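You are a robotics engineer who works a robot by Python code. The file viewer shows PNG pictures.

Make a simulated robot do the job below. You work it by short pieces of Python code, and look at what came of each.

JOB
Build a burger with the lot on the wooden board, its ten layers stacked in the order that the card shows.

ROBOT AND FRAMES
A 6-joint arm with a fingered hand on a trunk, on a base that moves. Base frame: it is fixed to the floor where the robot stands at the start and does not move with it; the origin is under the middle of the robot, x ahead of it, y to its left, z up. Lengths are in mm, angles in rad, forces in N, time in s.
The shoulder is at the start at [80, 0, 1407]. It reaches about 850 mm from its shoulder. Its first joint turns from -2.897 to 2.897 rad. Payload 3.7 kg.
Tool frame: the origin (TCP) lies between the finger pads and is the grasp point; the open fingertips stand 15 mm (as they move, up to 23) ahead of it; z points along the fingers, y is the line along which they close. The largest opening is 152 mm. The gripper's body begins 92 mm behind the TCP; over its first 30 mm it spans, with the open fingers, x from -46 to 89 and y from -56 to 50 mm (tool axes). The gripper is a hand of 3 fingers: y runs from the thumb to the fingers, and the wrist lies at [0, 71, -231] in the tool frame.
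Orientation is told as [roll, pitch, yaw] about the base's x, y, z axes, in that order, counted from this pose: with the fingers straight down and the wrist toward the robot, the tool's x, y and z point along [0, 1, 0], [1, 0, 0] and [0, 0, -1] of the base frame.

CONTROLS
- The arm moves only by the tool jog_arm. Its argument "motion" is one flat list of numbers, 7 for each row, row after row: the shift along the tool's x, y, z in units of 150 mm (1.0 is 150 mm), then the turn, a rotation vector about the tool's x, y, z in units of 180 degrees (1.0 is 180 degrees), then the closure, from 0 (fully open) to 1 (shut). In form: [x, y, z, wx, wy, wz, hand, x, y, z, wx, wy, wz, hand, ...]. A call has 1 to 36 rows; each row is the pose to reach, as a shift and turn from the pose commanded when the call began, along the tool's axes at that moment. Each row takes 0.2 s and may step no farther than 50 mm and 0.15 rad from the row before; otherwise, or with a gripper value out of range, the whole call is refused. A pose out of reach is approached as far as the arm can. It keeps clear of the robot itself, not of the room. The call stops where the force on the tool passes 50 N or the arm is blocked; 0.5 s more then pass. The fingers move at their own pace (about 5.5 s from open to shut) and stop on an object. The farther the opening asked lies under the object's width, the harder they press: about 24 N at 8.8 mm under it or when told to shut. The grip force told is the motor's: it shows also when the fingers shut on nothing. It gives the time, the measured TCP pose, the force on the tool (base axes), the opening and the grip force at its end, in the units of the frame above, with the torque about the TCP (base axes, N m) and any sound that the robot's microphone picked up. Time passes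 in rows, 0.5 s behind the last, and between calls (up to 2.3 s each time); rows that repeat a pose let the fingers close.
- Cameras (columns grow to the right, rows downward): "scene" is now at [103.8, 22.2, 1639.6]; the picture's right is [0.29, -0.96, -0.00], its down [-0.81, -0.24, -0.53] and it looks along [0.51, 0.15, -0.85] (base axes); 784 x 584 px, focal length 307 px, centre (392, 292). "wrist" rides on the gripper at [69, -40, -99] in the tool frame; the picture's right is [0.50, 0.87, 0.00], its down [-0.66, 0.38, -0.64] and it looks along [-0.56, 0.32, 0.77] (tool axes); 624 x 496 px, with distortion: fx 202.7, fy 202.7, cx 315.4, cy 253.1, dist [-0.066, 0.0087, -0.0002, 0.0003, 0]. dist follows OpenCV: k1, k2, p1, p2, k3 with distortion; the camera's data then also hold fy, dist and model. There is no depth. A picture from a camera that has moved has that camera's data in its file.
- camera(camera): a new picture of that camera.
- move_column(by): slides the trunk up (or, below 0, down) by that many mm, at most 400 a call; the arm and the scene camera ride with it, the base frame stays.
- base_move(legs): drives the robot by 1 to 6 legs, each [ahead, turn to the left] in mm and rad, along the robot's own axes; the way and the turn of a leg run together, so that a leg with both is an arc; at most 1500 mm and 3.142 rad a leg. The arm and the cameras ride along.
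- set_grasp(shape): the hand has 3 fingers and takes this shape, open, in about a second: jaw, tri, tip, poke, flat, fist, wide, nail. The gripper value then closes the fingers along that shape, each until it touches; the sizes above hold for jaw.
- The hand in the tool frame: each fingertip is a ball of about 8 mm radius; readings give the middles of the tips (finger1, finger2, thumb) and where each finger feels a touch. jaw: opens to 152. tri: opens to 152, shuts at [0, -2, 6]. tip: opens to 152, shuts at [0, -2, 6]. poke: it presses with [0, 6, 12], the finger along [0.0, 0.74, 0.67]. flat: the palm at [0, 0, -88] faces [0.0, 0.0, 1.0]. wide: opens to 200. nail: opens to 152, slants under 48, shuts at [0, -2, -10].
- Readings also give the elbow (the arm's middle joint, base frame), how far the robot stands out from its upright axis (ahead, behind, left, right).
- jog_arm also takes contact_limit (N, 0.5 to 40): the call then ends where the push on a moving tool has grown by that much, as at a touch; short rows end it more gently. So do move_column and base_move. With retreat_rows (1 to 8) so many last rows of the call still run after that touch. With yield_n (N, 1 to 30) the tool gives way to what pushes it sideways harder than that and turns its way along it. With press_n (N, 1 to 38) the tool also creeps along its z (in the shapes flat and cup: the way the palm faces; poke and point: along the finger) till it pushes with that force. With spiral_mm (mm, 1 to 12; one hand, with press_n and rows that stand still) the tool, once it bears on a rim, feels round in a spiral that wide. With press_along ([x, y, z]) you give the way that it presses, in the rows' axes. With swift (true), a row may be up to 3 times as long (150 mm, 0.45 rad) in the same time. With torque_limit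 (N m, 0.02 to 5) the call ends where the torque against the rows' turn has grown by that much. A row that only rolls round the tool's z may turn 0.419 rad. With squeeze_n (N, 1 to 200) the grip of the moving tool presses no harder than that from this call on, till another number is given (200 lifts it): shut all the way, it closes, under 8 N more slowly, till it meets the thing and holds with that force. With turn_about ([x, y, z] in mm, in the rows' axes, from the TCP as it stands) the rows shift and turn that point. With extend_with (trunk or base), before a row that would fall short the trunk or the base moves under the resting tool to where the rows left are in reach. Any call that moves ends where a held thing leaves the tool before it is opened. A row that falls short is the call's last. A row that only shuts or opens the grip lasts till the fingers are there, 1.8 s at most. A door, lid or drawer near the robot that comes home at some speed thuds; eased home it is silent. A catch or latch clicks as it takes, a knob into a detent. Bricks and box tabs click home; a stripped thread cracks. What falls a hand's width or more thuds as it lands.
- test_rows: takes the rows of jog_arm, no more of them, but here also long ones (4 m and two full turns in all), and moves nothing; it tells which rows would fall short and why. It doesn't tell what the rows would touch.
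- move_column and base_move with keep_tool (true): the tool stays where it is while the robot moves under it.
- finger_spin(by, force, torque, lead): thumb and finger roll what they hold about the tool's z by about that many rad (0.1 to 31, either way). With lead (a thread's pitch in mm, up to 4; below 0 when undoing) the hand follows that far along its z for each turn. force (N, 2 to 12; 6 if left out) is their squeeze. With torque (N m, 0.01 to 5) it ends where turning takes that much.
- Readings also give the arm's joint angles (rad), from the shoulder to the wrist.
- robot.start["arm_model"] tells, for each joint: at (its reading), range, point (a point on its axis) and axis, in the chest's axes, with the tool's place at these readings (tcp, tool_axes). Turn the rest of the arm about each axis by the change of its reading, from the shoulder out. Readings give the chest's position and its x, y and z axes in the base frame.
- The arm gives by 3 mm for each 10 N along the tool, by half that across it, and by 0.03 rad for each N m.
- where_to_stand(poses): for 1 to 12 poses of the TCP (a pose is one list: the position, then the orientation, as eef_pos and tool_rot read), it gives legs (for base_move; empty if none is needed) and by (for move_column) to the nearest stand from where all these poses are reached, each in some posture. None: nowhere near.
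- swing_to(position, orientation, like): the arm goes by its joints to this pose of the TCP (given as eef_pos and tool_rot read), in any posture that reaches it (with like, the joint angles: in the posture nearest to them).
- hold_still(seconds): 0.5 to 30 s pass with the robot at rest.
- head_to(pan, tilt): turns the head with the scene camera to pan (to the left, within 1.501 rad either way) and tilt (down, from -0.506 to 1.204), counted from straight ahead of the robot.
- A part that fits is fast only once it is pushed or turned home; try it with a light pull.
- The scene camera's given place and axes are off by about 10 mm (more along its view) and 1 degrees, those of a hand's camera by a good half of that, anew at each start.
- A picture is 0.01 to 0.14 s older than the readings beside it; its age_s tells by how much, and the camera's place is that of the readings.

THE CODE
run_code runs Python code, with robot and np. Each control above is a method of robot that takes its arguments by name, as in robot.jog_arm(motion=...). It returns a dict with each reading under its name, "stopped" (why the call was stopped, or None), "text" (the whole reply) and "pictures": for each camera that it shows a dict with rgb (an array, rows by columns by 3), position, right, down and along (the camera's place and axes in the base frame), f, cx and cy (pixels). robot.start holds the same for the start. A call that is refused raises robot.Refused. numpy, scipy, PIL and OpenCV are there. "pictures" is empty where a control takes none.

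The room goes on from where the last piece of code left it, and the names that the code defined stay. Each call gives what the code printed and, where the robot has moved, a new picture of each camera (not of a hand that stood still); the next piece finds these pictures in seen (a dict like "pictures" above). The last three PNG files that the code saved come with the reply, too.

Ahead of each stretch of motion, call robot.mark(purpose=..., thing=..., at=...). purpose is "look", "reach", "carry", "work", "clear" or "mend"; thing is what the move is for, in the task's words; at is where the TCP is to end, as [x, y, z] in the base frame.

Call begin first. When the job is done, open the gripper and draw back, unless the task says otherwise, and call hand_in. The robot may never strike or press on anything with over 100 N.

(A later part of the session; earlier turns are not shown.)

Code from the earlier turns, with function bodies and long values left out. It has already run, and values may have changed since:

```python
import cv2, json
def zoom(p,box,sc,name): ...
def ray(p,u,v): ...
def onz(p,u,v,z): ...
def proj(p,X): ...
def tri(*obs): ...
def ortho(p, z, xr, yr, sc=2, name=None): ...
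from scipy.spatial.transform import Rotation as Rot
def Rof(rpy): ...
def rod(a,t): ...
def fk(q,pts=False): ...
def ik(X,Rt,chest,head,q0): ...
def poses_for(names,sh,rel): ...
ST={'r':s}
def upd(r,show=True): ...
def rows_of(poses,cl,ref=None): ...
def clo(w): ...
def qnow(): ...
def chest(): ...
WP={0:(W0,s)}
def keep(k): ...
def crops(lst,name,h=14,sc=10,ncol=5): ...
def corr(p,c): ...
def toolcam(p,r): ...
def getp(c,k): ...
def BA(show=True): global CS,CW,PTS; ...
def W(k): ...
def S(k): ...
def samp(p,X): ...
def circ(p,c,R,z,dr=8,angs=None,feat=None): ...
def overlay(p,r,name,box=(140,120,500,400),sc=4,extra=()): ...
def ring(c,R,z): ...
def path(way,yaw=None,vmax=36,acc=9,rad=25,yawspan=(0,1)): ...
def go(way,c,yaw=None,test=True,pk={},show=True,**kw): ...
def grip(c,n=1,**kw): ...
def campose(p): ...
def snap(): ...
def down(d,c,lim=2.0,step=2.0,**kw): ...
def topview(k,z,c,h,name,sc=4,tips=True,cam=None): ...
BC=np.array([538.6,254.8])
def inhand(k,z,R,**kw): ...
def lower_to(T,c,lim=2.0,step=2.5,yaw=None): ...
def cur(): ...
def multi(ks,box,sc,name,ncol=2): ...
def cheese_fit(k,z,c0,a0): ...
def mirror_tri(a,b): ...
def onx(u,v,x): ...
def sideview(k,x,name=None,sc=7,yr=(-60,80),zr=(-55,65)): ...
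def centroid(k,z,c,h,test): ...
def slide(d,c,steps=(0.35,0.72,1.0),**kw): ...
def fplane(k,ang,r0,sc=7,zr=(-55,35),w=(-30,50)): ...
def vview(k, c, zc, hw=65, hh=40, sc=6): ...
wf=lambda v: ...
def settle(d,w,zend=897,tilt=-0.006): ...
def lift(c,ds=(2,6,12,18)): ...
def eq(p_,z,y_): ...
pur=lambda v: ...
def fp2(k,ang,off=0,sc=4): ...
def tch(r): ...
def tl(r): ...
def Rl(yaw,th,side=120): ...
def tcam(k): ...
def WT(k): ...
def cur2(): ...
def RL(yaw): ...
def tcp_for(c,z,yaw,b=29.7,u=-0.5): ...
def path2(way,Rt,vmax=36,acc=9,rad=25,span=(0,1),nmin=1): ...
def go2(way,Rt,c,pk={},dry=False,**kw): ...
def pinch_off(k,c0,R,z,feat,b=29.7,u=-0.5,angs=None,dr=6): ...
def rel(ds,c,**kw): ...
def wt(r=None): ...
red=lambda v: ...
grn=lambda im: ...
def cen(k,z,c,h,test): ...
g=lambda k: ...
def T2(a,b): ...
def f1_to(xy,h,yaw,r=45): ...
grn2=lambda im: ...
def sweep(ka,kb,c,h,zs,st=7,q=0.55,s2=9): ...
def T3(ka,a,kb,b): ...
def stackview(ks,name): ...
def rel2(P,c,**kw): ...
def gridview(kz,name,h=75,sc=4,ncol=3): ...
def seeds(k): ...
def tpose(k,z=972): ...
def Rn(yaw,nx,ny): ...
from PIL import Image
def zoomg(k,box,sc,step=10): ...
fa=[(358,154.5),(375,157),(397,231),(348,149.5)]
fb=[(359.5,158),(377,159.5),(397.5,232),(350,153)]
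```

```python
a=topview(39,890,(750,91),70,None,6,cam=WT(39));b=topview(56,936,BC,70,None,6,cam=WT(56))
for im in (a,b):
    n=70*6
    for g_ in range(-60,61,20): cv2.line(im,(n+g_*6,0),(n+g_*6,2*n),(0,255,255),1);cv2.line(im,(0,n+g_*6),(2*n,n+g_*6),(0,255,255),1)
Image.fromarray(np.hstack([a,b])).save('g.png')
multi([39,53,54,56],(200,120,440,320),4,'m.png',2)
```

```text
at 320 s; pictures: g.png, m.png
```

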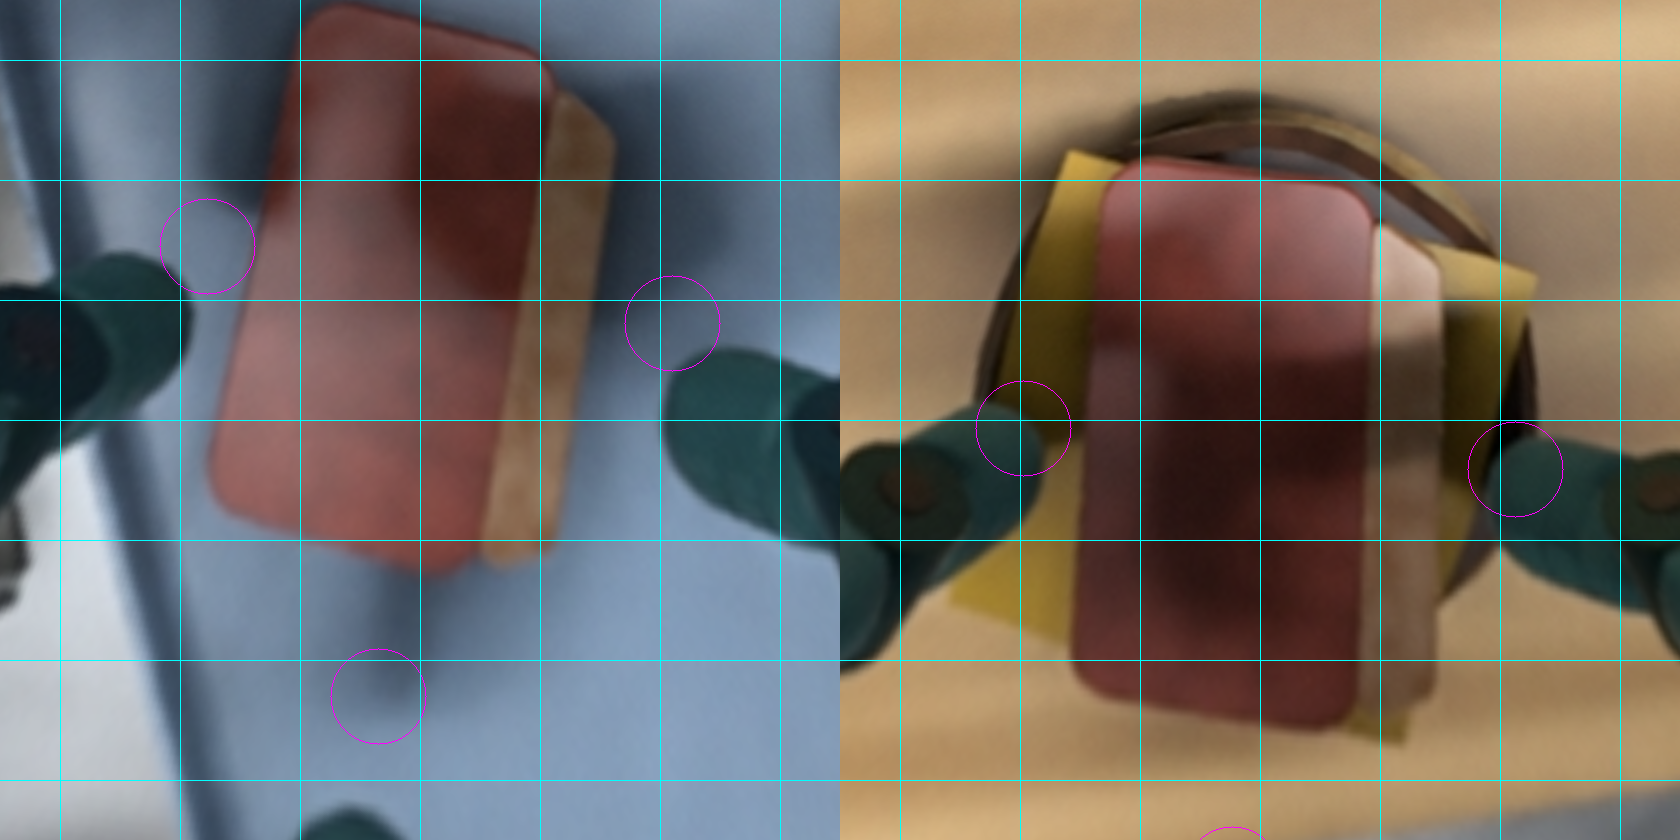

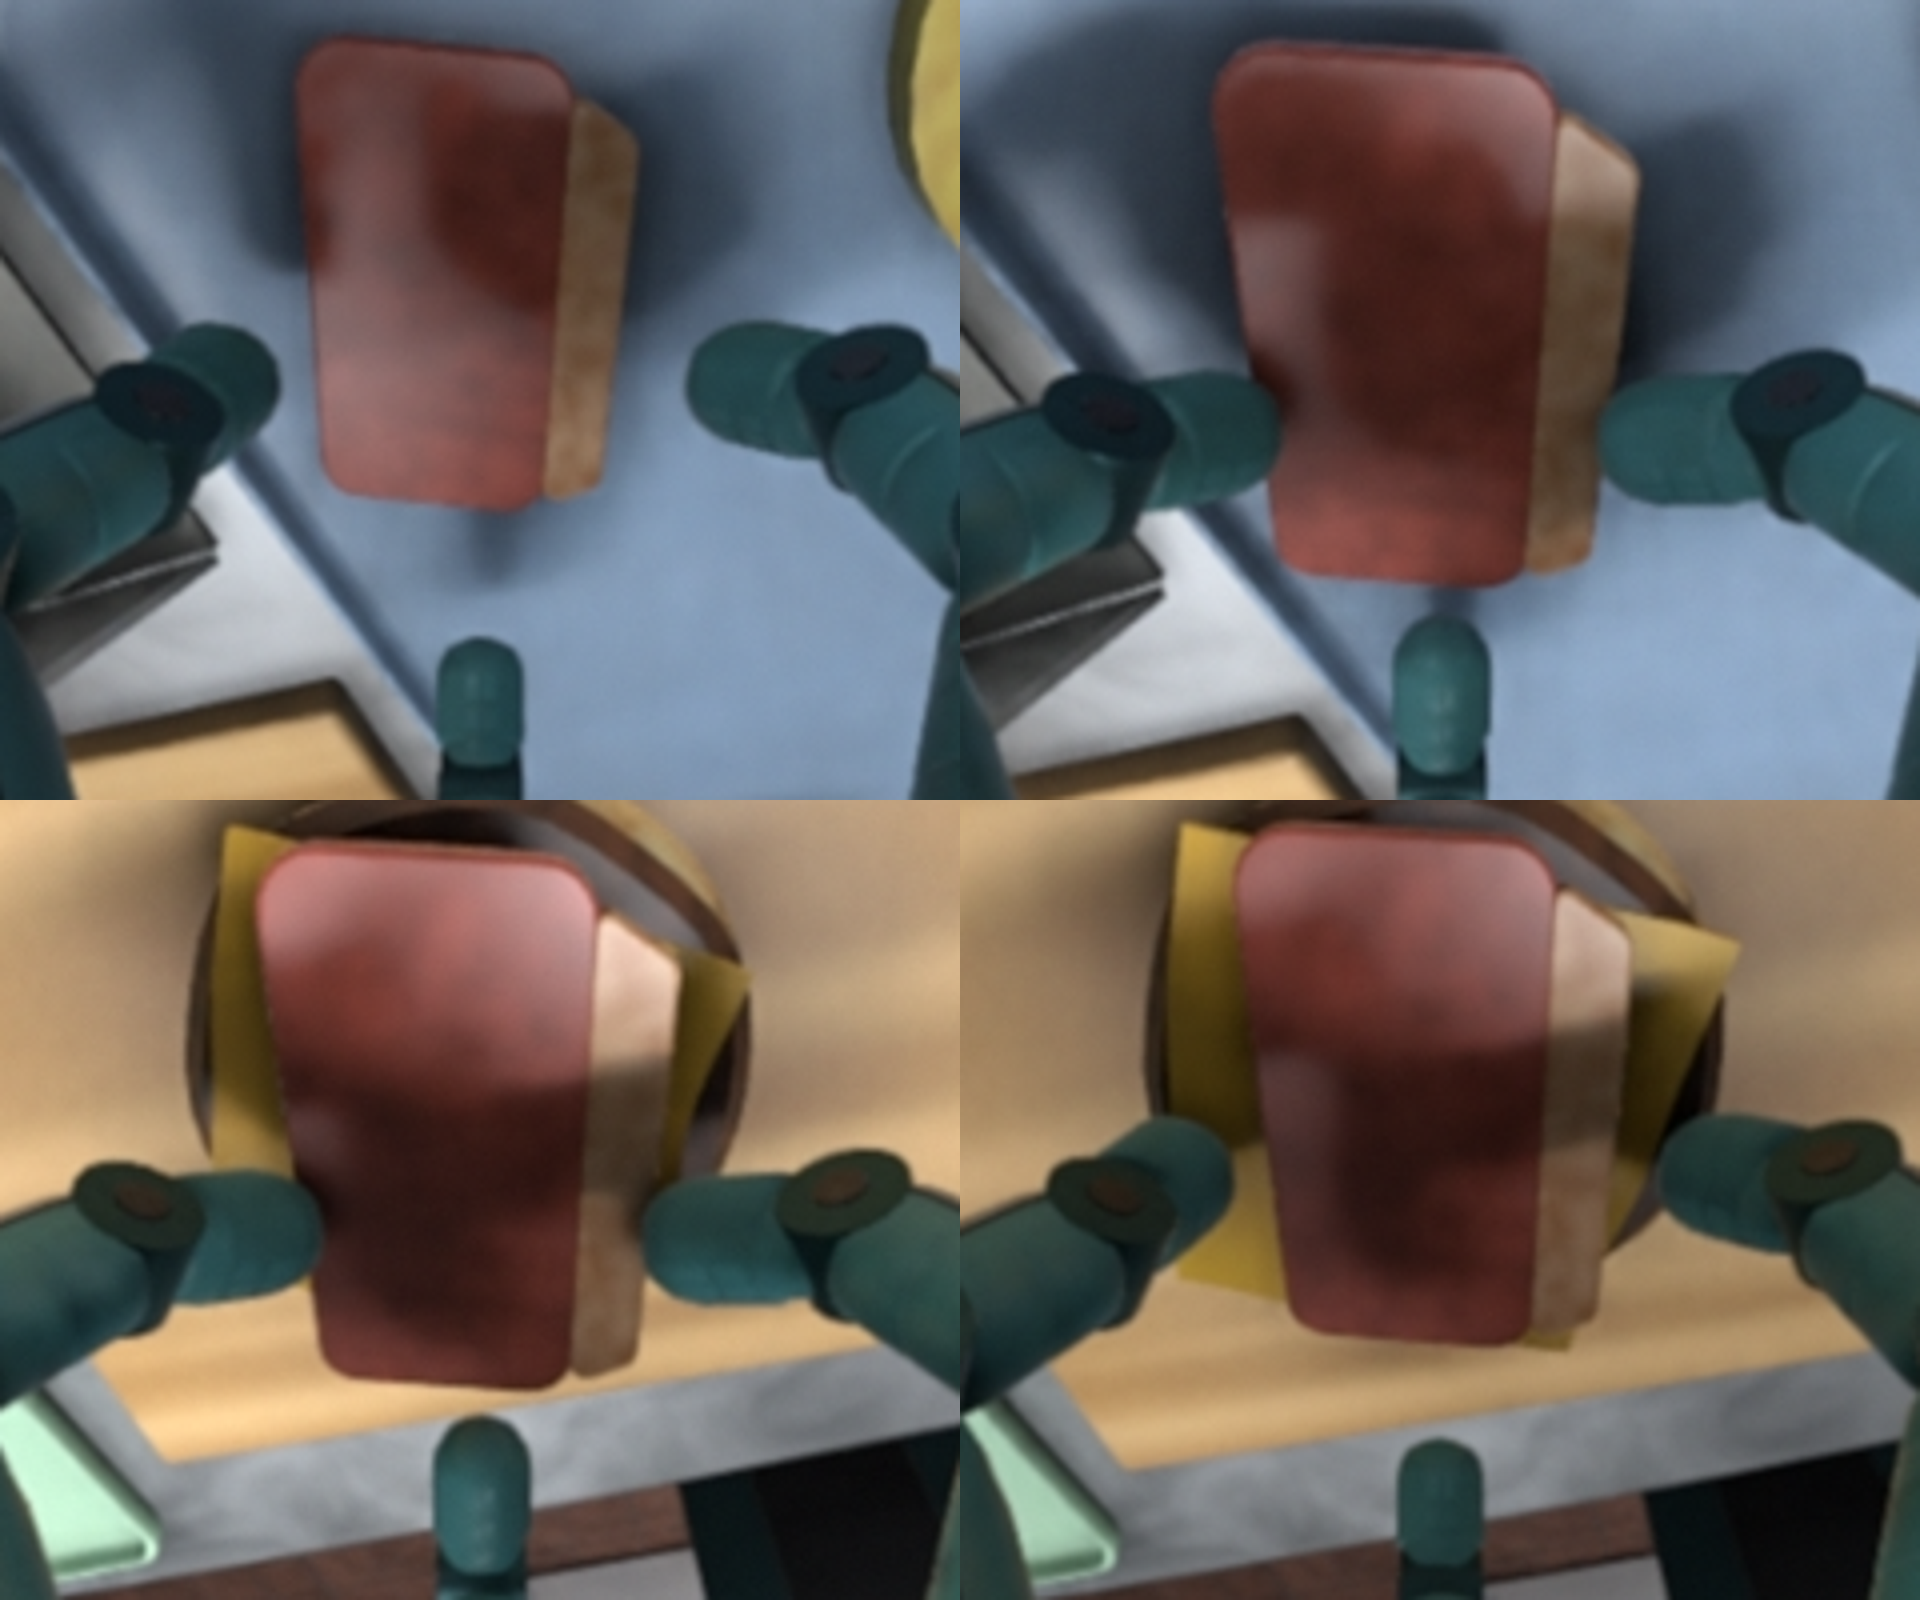

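```python
robot.mark(purpose='mend',thing='bacon',at=[528,225,946])
Rt=Rn(-2.62,0,-0.08);print(Rt@np.array([43.6,26.4,15.5]))
X,R=cur2()
from scipy.spatial.transform import Slerp
sl=Slerp([0,1],Rot.from_matrix([R,Rt]))
P=[(X+(np.array([528,225,954.5])-X)*s,sl(s).as_matrix()) for s in (0.15,0.45,0.8,1)]
P+=[(np.array([528,225,z]),Rt) for z in (952.5,950.5,949.2,948.2,947.4,946.6,945.8,945,944.2)]
r=rel2(P,clo(58),contact_limit=0.8);wt()
```

```text
[ -1.16529784 -49.55482089 -19.52259735]
{'t': 322.9, 'stopped': "stopped in row 10: the force on the tool changed by as much as was asked; the commanded pose now lies on the row's line, as far along as the tool got", 'eef_pos': [529.1, 226.5, 947.8], 'tool_rot': [-0.067, 0.038, -2.619], 'ft_force': [0.2, -0.3, -0.4], 'torque': [-0.01, 0.0, 0.01], 'width': 84.0, 'grip_force': 3.8, 'fingertips': [[43.4, 24.2, 6.4], [-43.1, 25.1, 5.8], [-0.4, -51.6, 6.3]], 'joint angles': [1.566, -0.061, 0.0, 2.199, 0.525, -1.588, 2.562], 'chest position': [202.3, 156.3, 1407.6]}
   ['touch: [[37.0, 23.3, 6.9], [-37.2, 22.5, 5.7], [-0.6, -45.0, 2.8]]', "joints allow a turn about the tool's z of: [0.349, -0.698]", "stopped in row 10: the force on the tool changed by as much as was asked; the commanded pose now lies on the row's line, as far along as the tool got"]
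  at [528.5 225.  948.1]
   322.9 jaw w84 g3.8 z947.8 F-0.4 | r49.7 z6.4 (-6.0 2.4 0.5) | r49.9 z5.8 (-6.4 -0.7 -0.1) | r51.6 z6.3 (-6.6 -0.2 -3.5)
   mid [529.2 176.  937.9] touch [526.8 182.  937.8]
   mid [485.2 250.2 944.3] touch [490.4 246.4 944.1]
   mid [573.  251.6 943.8] touch [567.2 248.2 947.1]
at 323 s; pictures: scene, wrist
```

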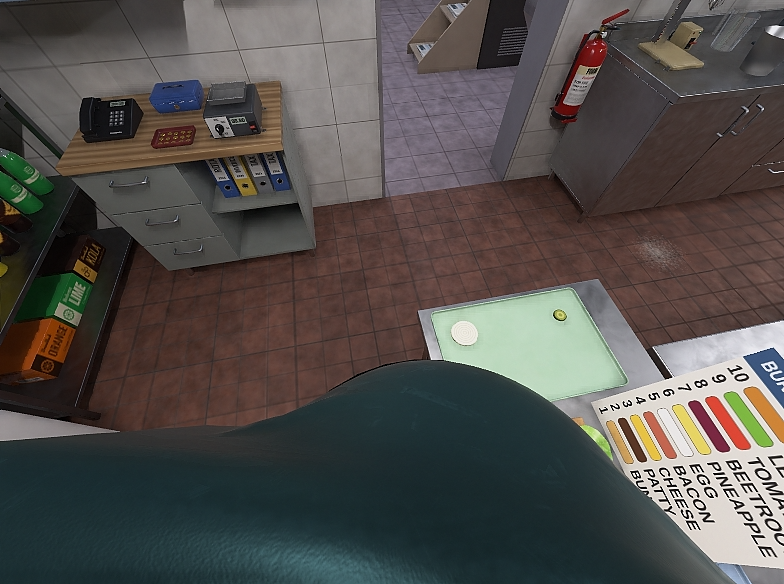

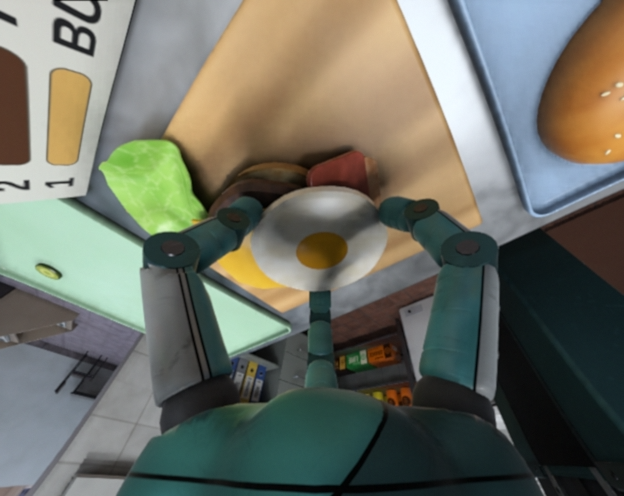

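```python
keep(146)
multi([145,146],(200,120,440,320),4,'m.png',2)
gridview([(145,933),(146,933)],'g.png',h=100,sc=5,ncol=2)
```

```text
at 323 s; pictures: m.png, g.png
```

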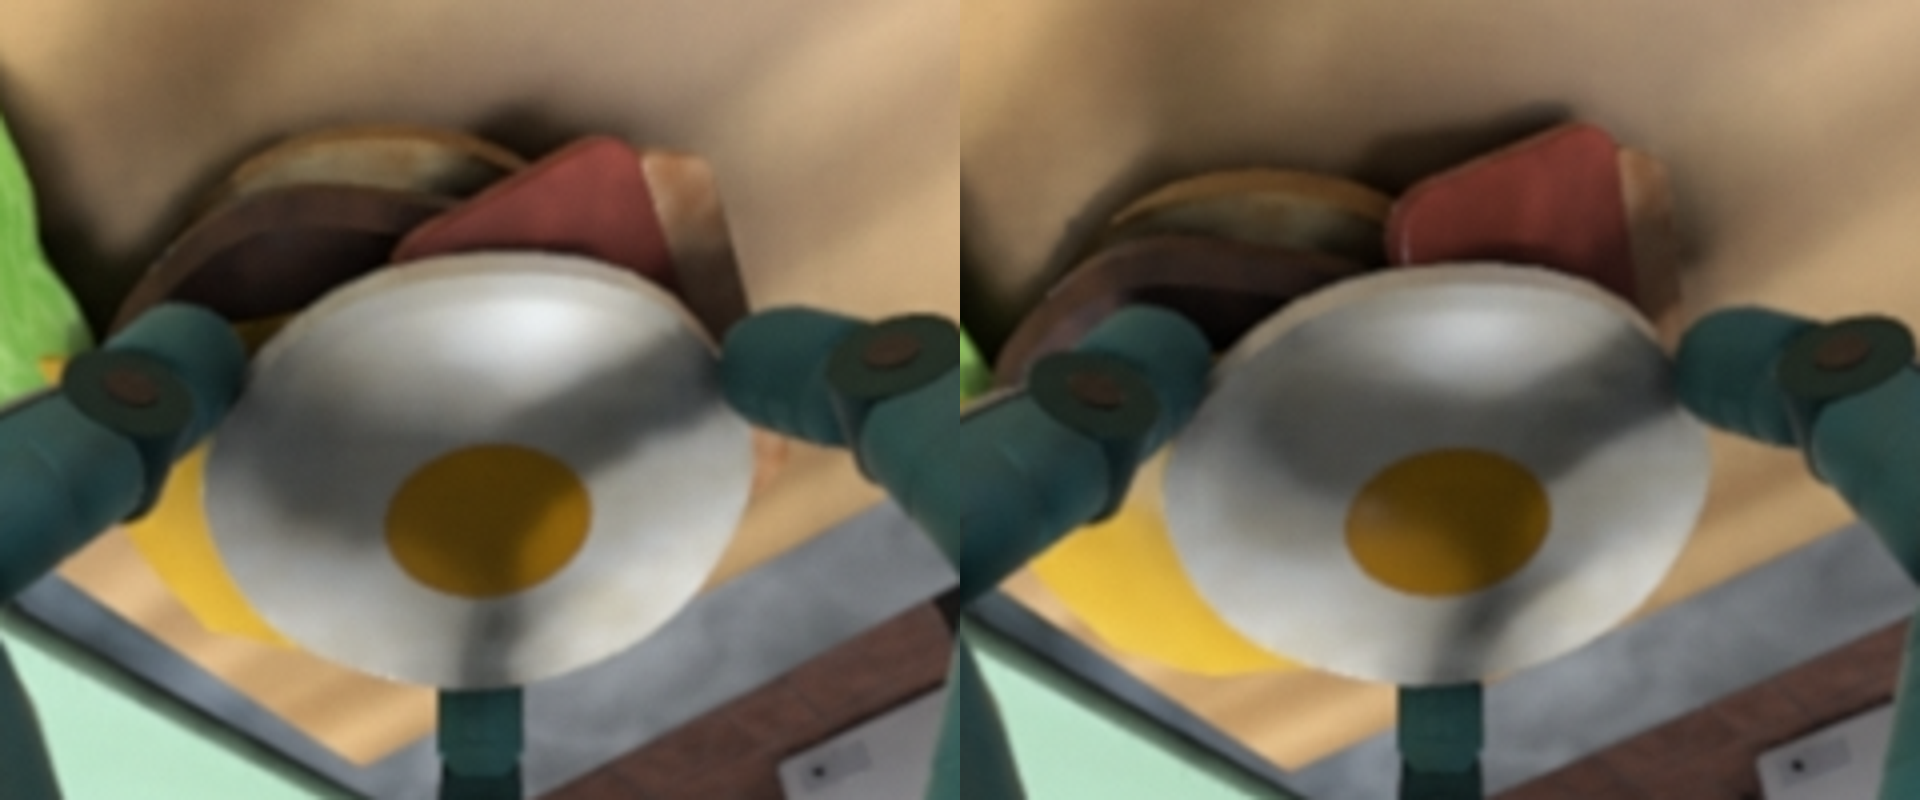

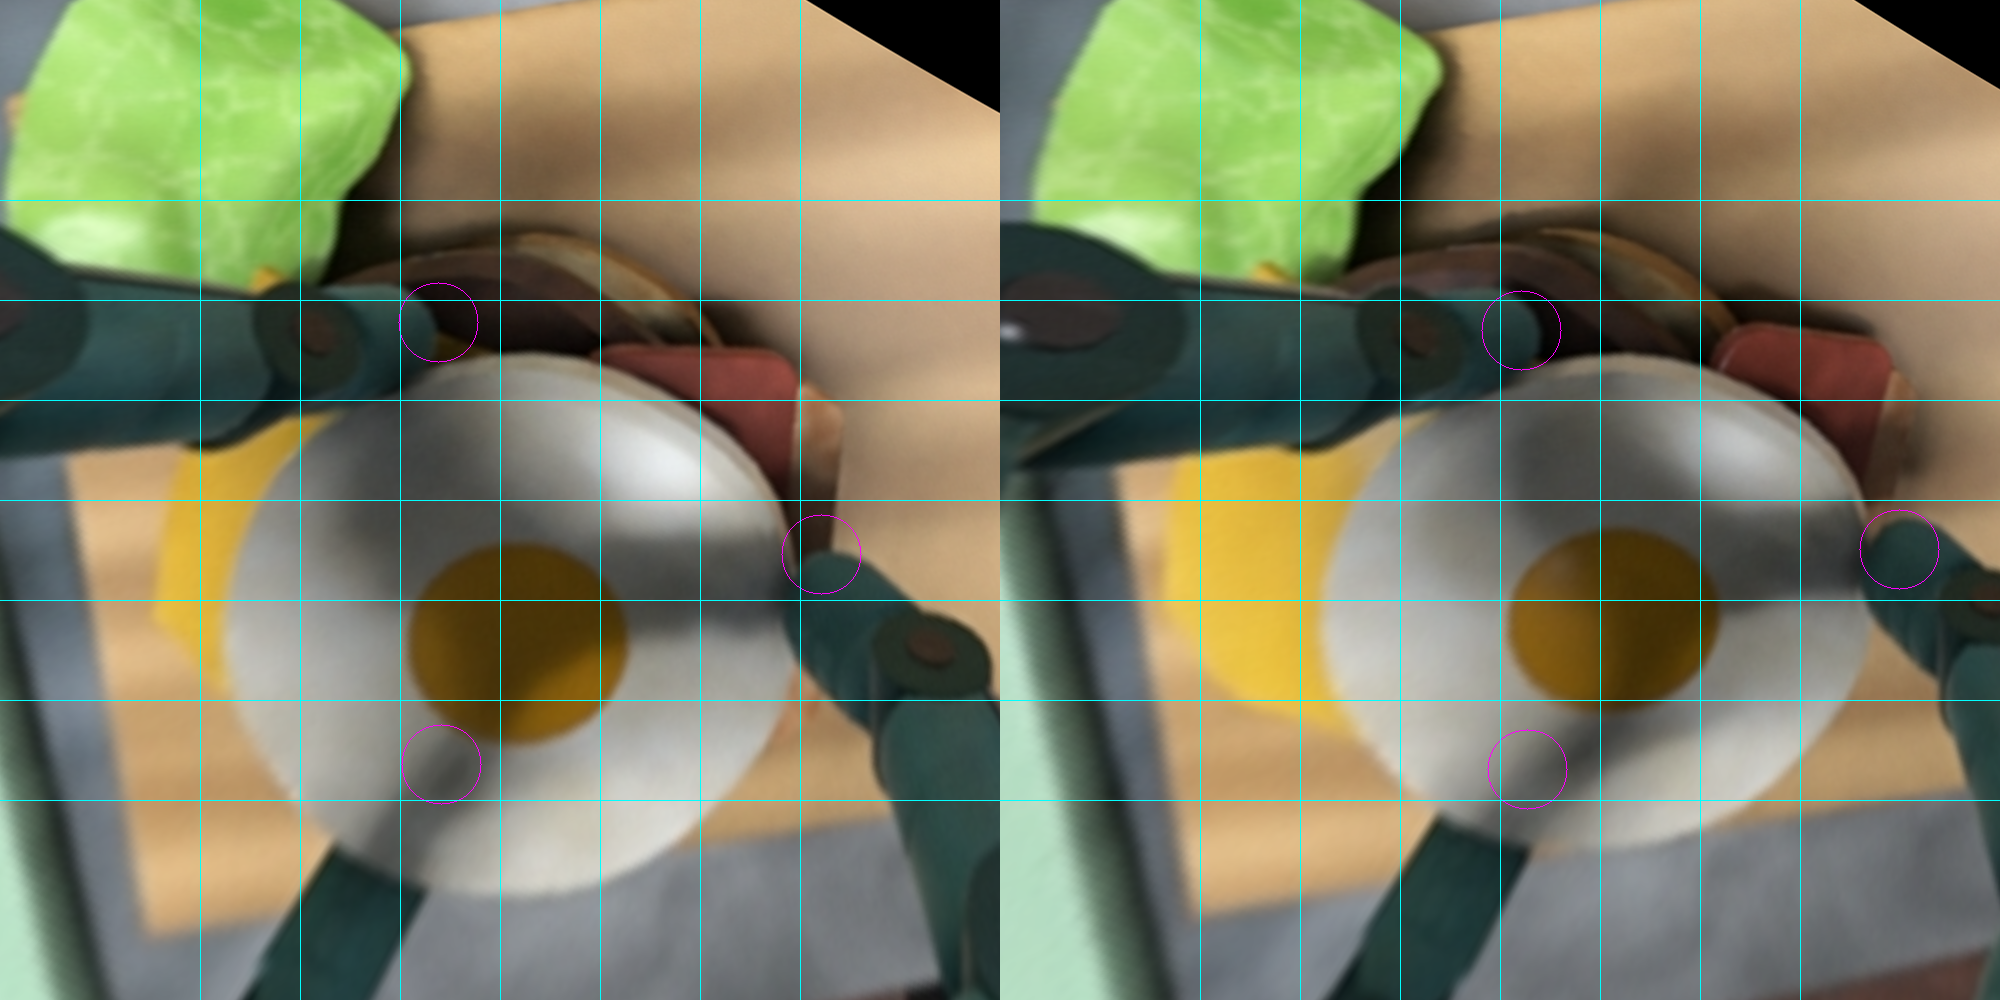

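```python
EPK=np.array([638.,57.])
robot.mark(purpose='mend',thing='egg',at=[638,57,901])
X,R=cur2()
r=go2([X+[0,0,22],[560,170,968],[638,57,940],[638,57,907]],Rof([0,0,-2.7]),clo(58),pk=dict(vmax=30,acc=7))
r=rel([(0,0,-2.5),(0,0,-4.5),(0,0,-6),(0,0,-7.2)],clo(58),contact_limit=1.5)
```

```text
{'t': 325.8, 'stopped': None, 'eef_pos': [639.4, 59.6, 906.1], 'tool_rot': [-0.005, 0.0, -2.698], 'ft_force': [0.8, 0.2, 0.4], 'torque': [0.0, 0.02, -0.01], 'width': 83.9, 'grip_force': 3.9, 'fingertips': [[43.0, 25.3, 5.9], [-43.1, 25.1, 5.8], [-0.4, -51.6, 6.3]], 'joint angles': [1.85, 0.344, 0.0, 1.51, 0.569, -1.438, 2.22], 'chest position': [202.5, 156.2, 1407.6]}
   ['touch: [[37.0, 23.5, 7.5], [-36.1, 21.3, 6.4], [-0.7, -45.1, 4.1]]', "joints allow a turn about the tool's z of: [0.698, -1.047]"]
  at [639.1  59.1 906.6]
{'t': 327.3, 'stopped': "stopped in row 4: the force on the tool changed by as much as was asked; the commanded pose now lies on the row's line, as far along as the tool got", 'eef_pos': [638.6, 59.0, 900.0], 'tool_rot': [-0.005, 0.0, -2.698], 'ft_force': [1.2, 0.2, -0.6], 'torque': [-0.02, -0.01, 0.02], 'width': 83.8, 'grip_force': 4.2, 'fingertips': [[43.0, 25.3, 5.9], [-43.1, 25.1, 5.8], [-0.4, -51.6, 6.3]], 'joint angles': [1.854, 0.342, 0.0, 1.491, 0.571, -1.421, 2.204], 'chest position': [202.6, 156.1, 1407.6]}
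   ['touch: [[38.0, 22.7, 8.3], [-37.2, 21.2, 6.8], [-1.0, -44.8, 3.5]]', "joints allow a turn about the tool's z of: [0.698, -1.222]", "stopped in row 4: the force on the tool changed by as much as was asked; the commanded pose now lies on the row's line, as far along as the tool got"]
  at [638.1  58.4 900. ]
   327.3 jaw w84 g4.2 z900.0 F-0.6 | r49.9 z5.9 (-5.6 0.2 2.4) | r49.9 z5.8 (-7.1 0.4 1.0) | r51.6 z6.3 (-6.8 -0.6 -2.8)
at 327 s; pictures: scene, wrist
```

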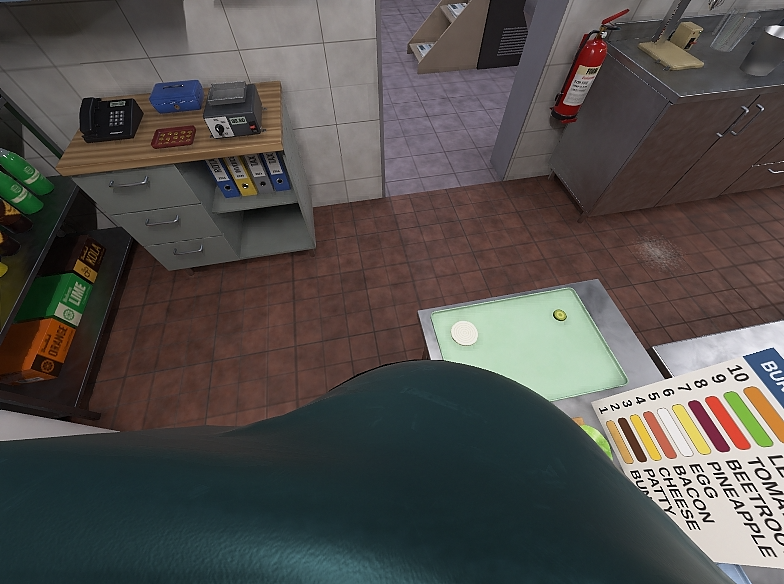

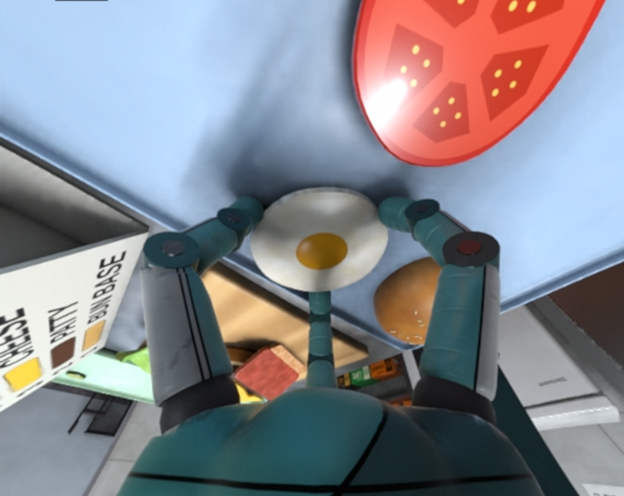

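```python
keep(147);EPK=cur2()[0].copy()
robot.mark(purpose='mend',thing='cheese',at=[BC[0],BC[1]+6,962])
X,R=cur2()
P=[(X+[0,0,0.8],R),(X+[0,0,1.5],R)]+path2([X+[0,0,45],[570,170,985],[BC[0],BC[1]+6,975],[BC[0],BC[1]+6,960]],Rof([0,0,-2.62]),vmax=30,acc=6)
n=len(P);ws=[100]*5+list(np.linspace(100,24,n-7))+[24,24]
print(n)
r=rel2(P,[clo(w) for w in ws]);wt()
```

```text
16
{'t': 331.8, 'stopped': None, 'eef_pos': [537.8, 260.8, 959.0], 'tool_rot': [0.006, -0.002, -2.62], 'ft_force': [0.2, 0.2, -0.4], 'torque': [-0.03, -0.04, -0.02], 'width': 22.8, 'grip_force': 0.1, 'fingertips': [[17.6, 10.7, 5.5], [-17.7, 10.6, 6.8], [-0.5, -20.3, 6.6]], 'joint angles': [1.353, -0.037, 0.0, 2.232, 0.339, -1.574, 2.702], 'chest position': [202.3, 156.2, 1407.6]}
   ["joints allow a turn about the tool's z of: [0.175, -0.873]"]
  at [537.5 259.2 959.3]
   331.8 jaw w23 g0.1 z959.0 F-0.4 | r20.6 z5.5 | r20.6 z6.8 | r20.3 z6.6
   mid [537.  238.6 953.9] touch None
   mid [519.5 269.3 952.4] touch None
   mid [554.8 269.8 952.6] touch None
at 332 s; pictures: scene, wrist
```

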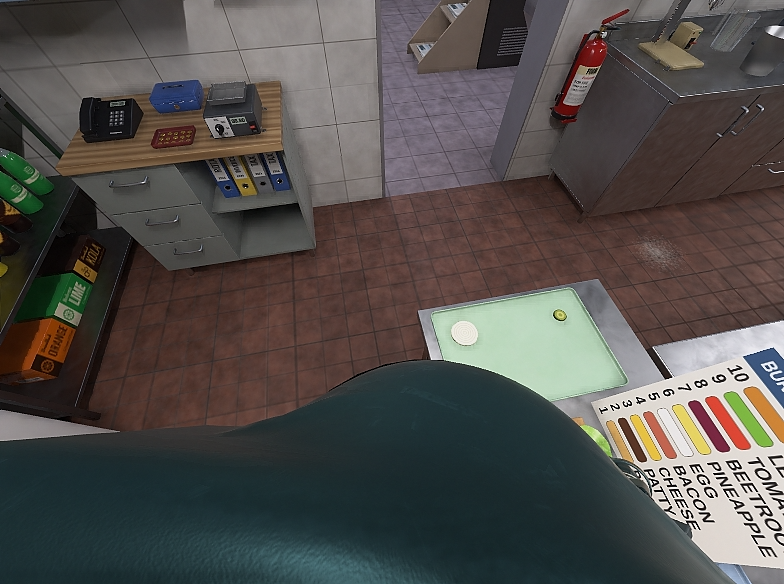

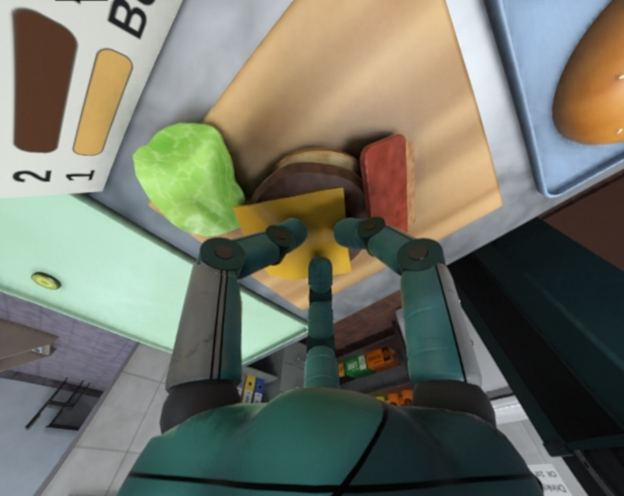

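```python
keep(148)
Image.fromarray(zoomg(148,(215,115,440,300),8)).save('m.png')
gridview([(148,930),(148,898)],'g.png',h=120,sc=4,ncol=2)
print(circ(WT(148),BC,42,928.7,dr=4,angs=np.arange(-80,30,4)))
```

```text
(array([537.9, 256.9,  46. ]), 0.72)
at 332 s; pictures: m.png, g.png
```

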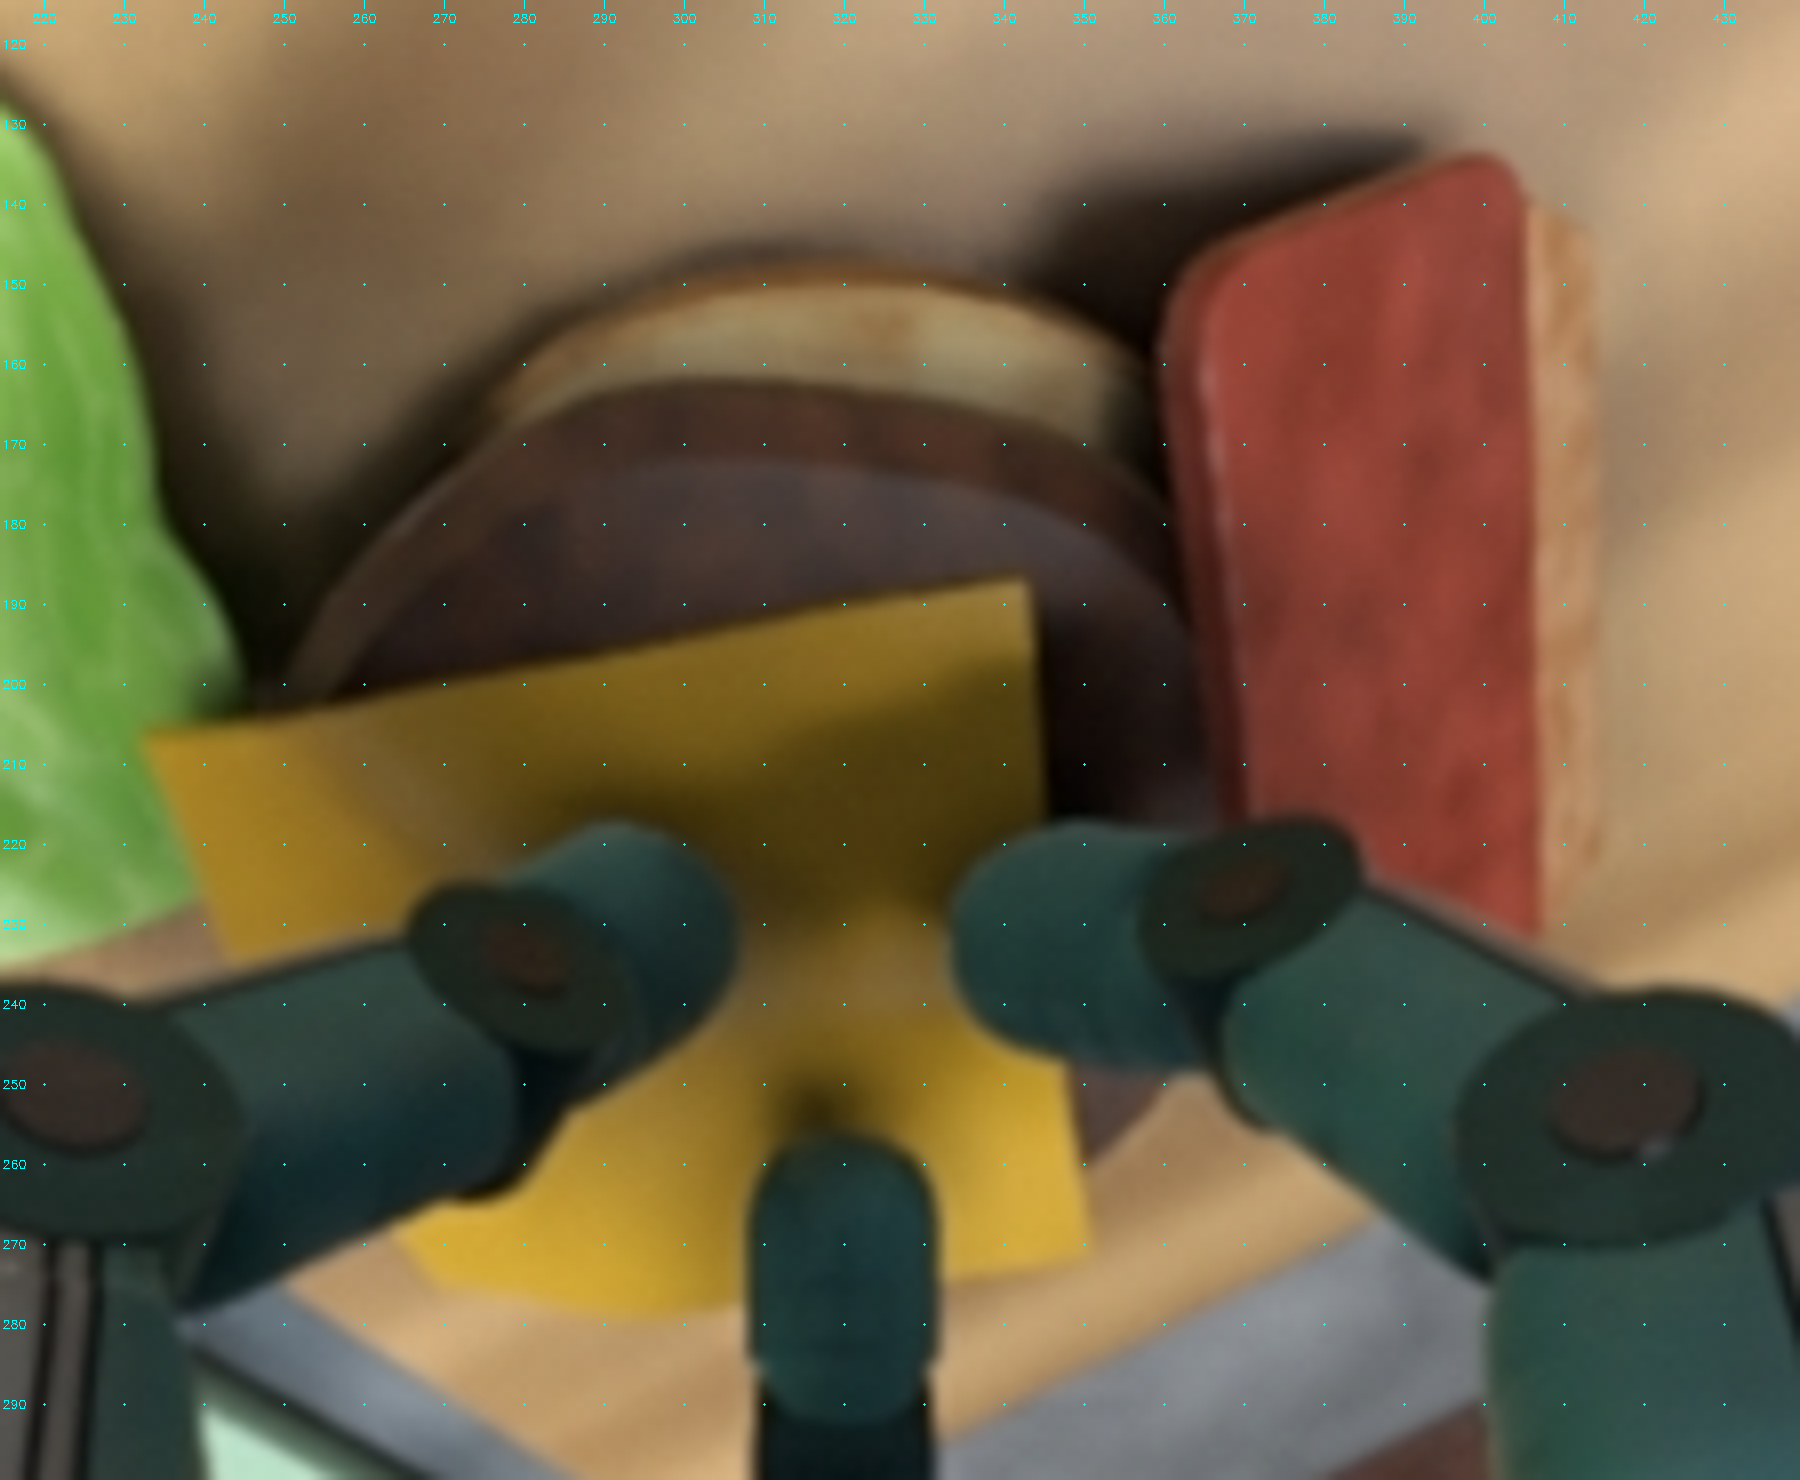

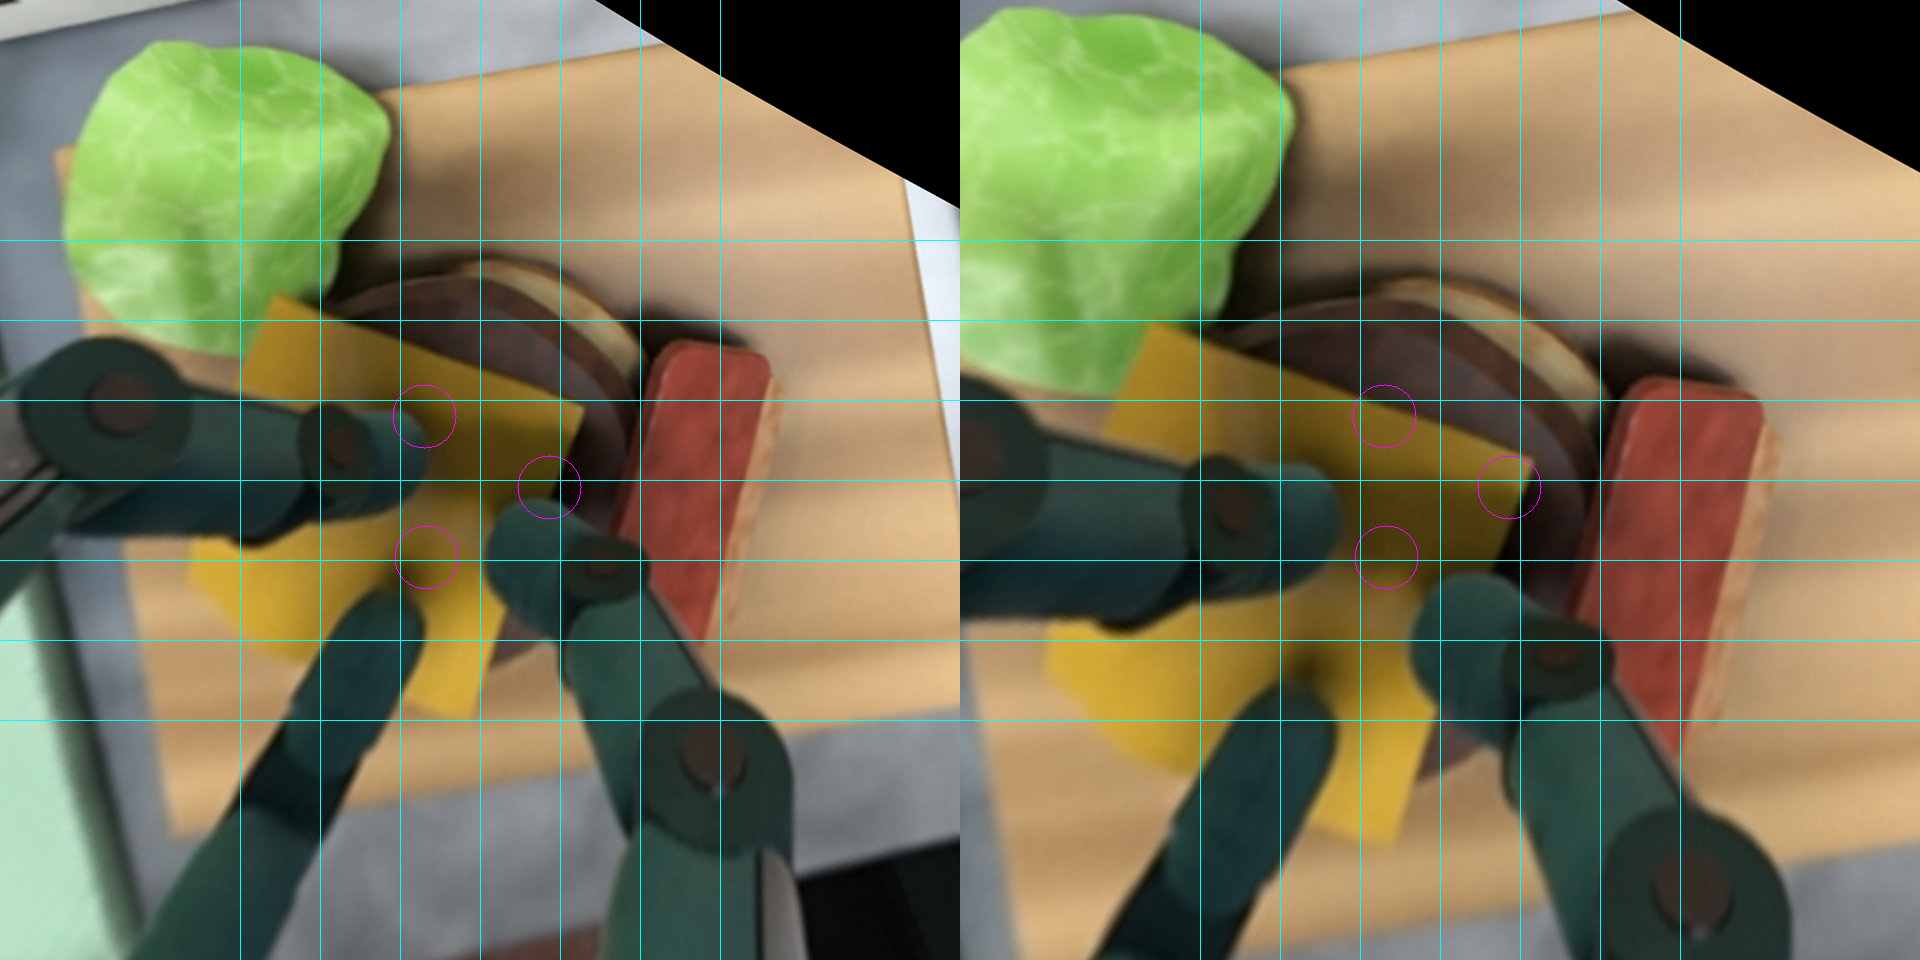

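```python
robot.mark(purpose='mend',thing='cheese',at=[BC[0]+1,BC[1]-3,946])
Rt=Rof([0,0,-2.62]);c=np.array(BC)+[-5,19];X,R=cur2()
P=[(np.r_[(X[:2]+c)/2,956],Rt),(np.r_[c,952],Rt)]+[(np.r_[c,z],Rt) for z in (949.5,948,947,946,945,944,943)]
r=rel2(P,clo(24),contact_limit=1.3);wt()
WP[149]=(snap(),ST['r'])
r=rel([np.array([6,-22,0])*s for s in (0.05,0.15,0.28,0.42,0.5)],clo(24),press_n=1.3);wt()
```

```text
{'t': 333.9, 'stopped': "stopped in row 7: the force on the tool changed by as much as was asked; the commanded pose now lies on the row's line, as far along as the tool got", 'eef_pos': [535.2, 275.2, 946.1], 'tool_rot': [-0.001, 0.002, -2.62], 'ft_force': [0.3, -0.6, 1.3], 'torque': [0.0, 0.03, -0.02], 'width': 23.3, 'grip_force': 0.0, 'fingertips': [[17.6, 10.7, 5.5], [-17.7, 10.6, 6.8], [-0.5, -20.3, 6.6]], 'joint angles': [1.302, -0.063, 0.0, 2.213, 0.316, -1.515, 2.73], 'chest position': [202.2, 156.3, 1407.6]}
   ["joints allow a turn about the tool's z of: [0.175, -0.873]", "stopped in row 7: the force on the tool changed by as much as was asked; the commanded pose now lies on the row's line, as far along as the tool got"]
  at [534.9 274.4 947.7]
   333.9 jaw w23 g0.0 z946.1 F1.3 | r20.6 z5.5 | r20.6 z6.8 | r20.3 z6.6
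   mid [534.4 253.8 942.2] touch None
   mid [516.9 284.4 940.9] touch None
   mid [552.3 284.9 941.2] touch None
{'t': 335.2, 'stopped': None, 'eef_pos': [537.3, 265.1, 947.6], 'tool_rot': [-0.003, 0.002, -2.622], 'ft_force': [-0.7, 1.3, 1.3], 'torque': [0.02, 0.05, 0.02], 'width': 23.7, 'grip_force': 0.1, 'fingertips': [[17.6, 10.7, 5.5], [-17.7, 10.6, 6.8], [-0.5, -20.3, 6.6]], 'joint angles': [1.344, -0.054, 0.0, 2.203, 0.342, -1.525, 2.698], 'chest position': [202.1, 156.5, 1407.6]}
   ["joints allow a turn about the tool's z of: [0.175, -0.873]"]
  at [538.1 264.3 947.4]
   335.2 jaw w24 g0.1 z947.6 F1.3 | r20.6 z5.5 | r20.6 z6.8 | r20.3 z6.6
   mid [537.5 243.7 941.8] touch None
   mid [520.1 274.4 940.7] touch None
   mid [555.5 274.8 940.9] touch None
at 335 s; pictures: scene, wrist
```

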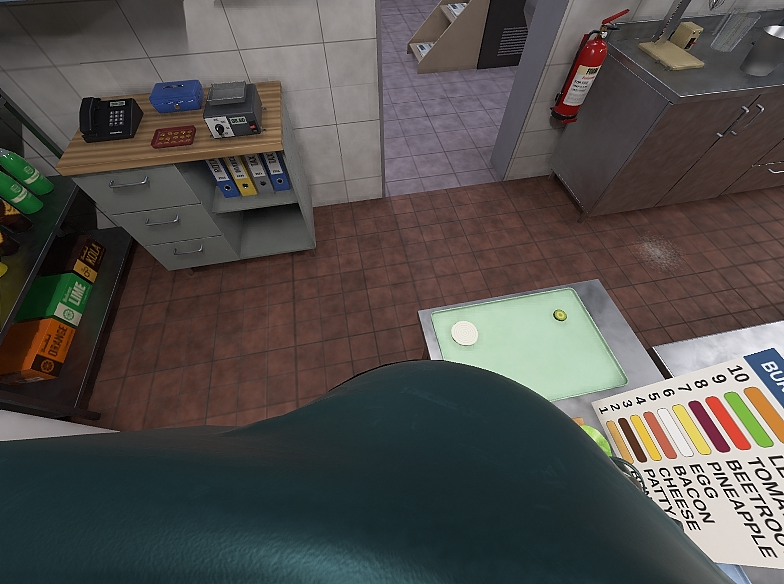

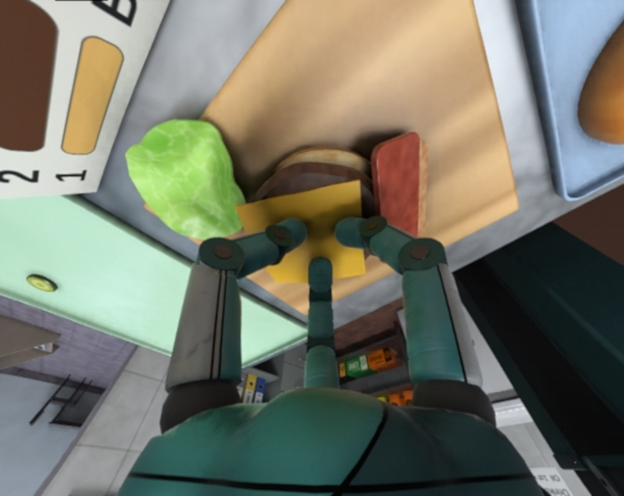

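```python
keep(150)
gridview([(148,931),(149,931),(150,931)],'g.png',h=80,sc=4,ncol=3)
```

```text
at 335 s; pictures: g.png
```

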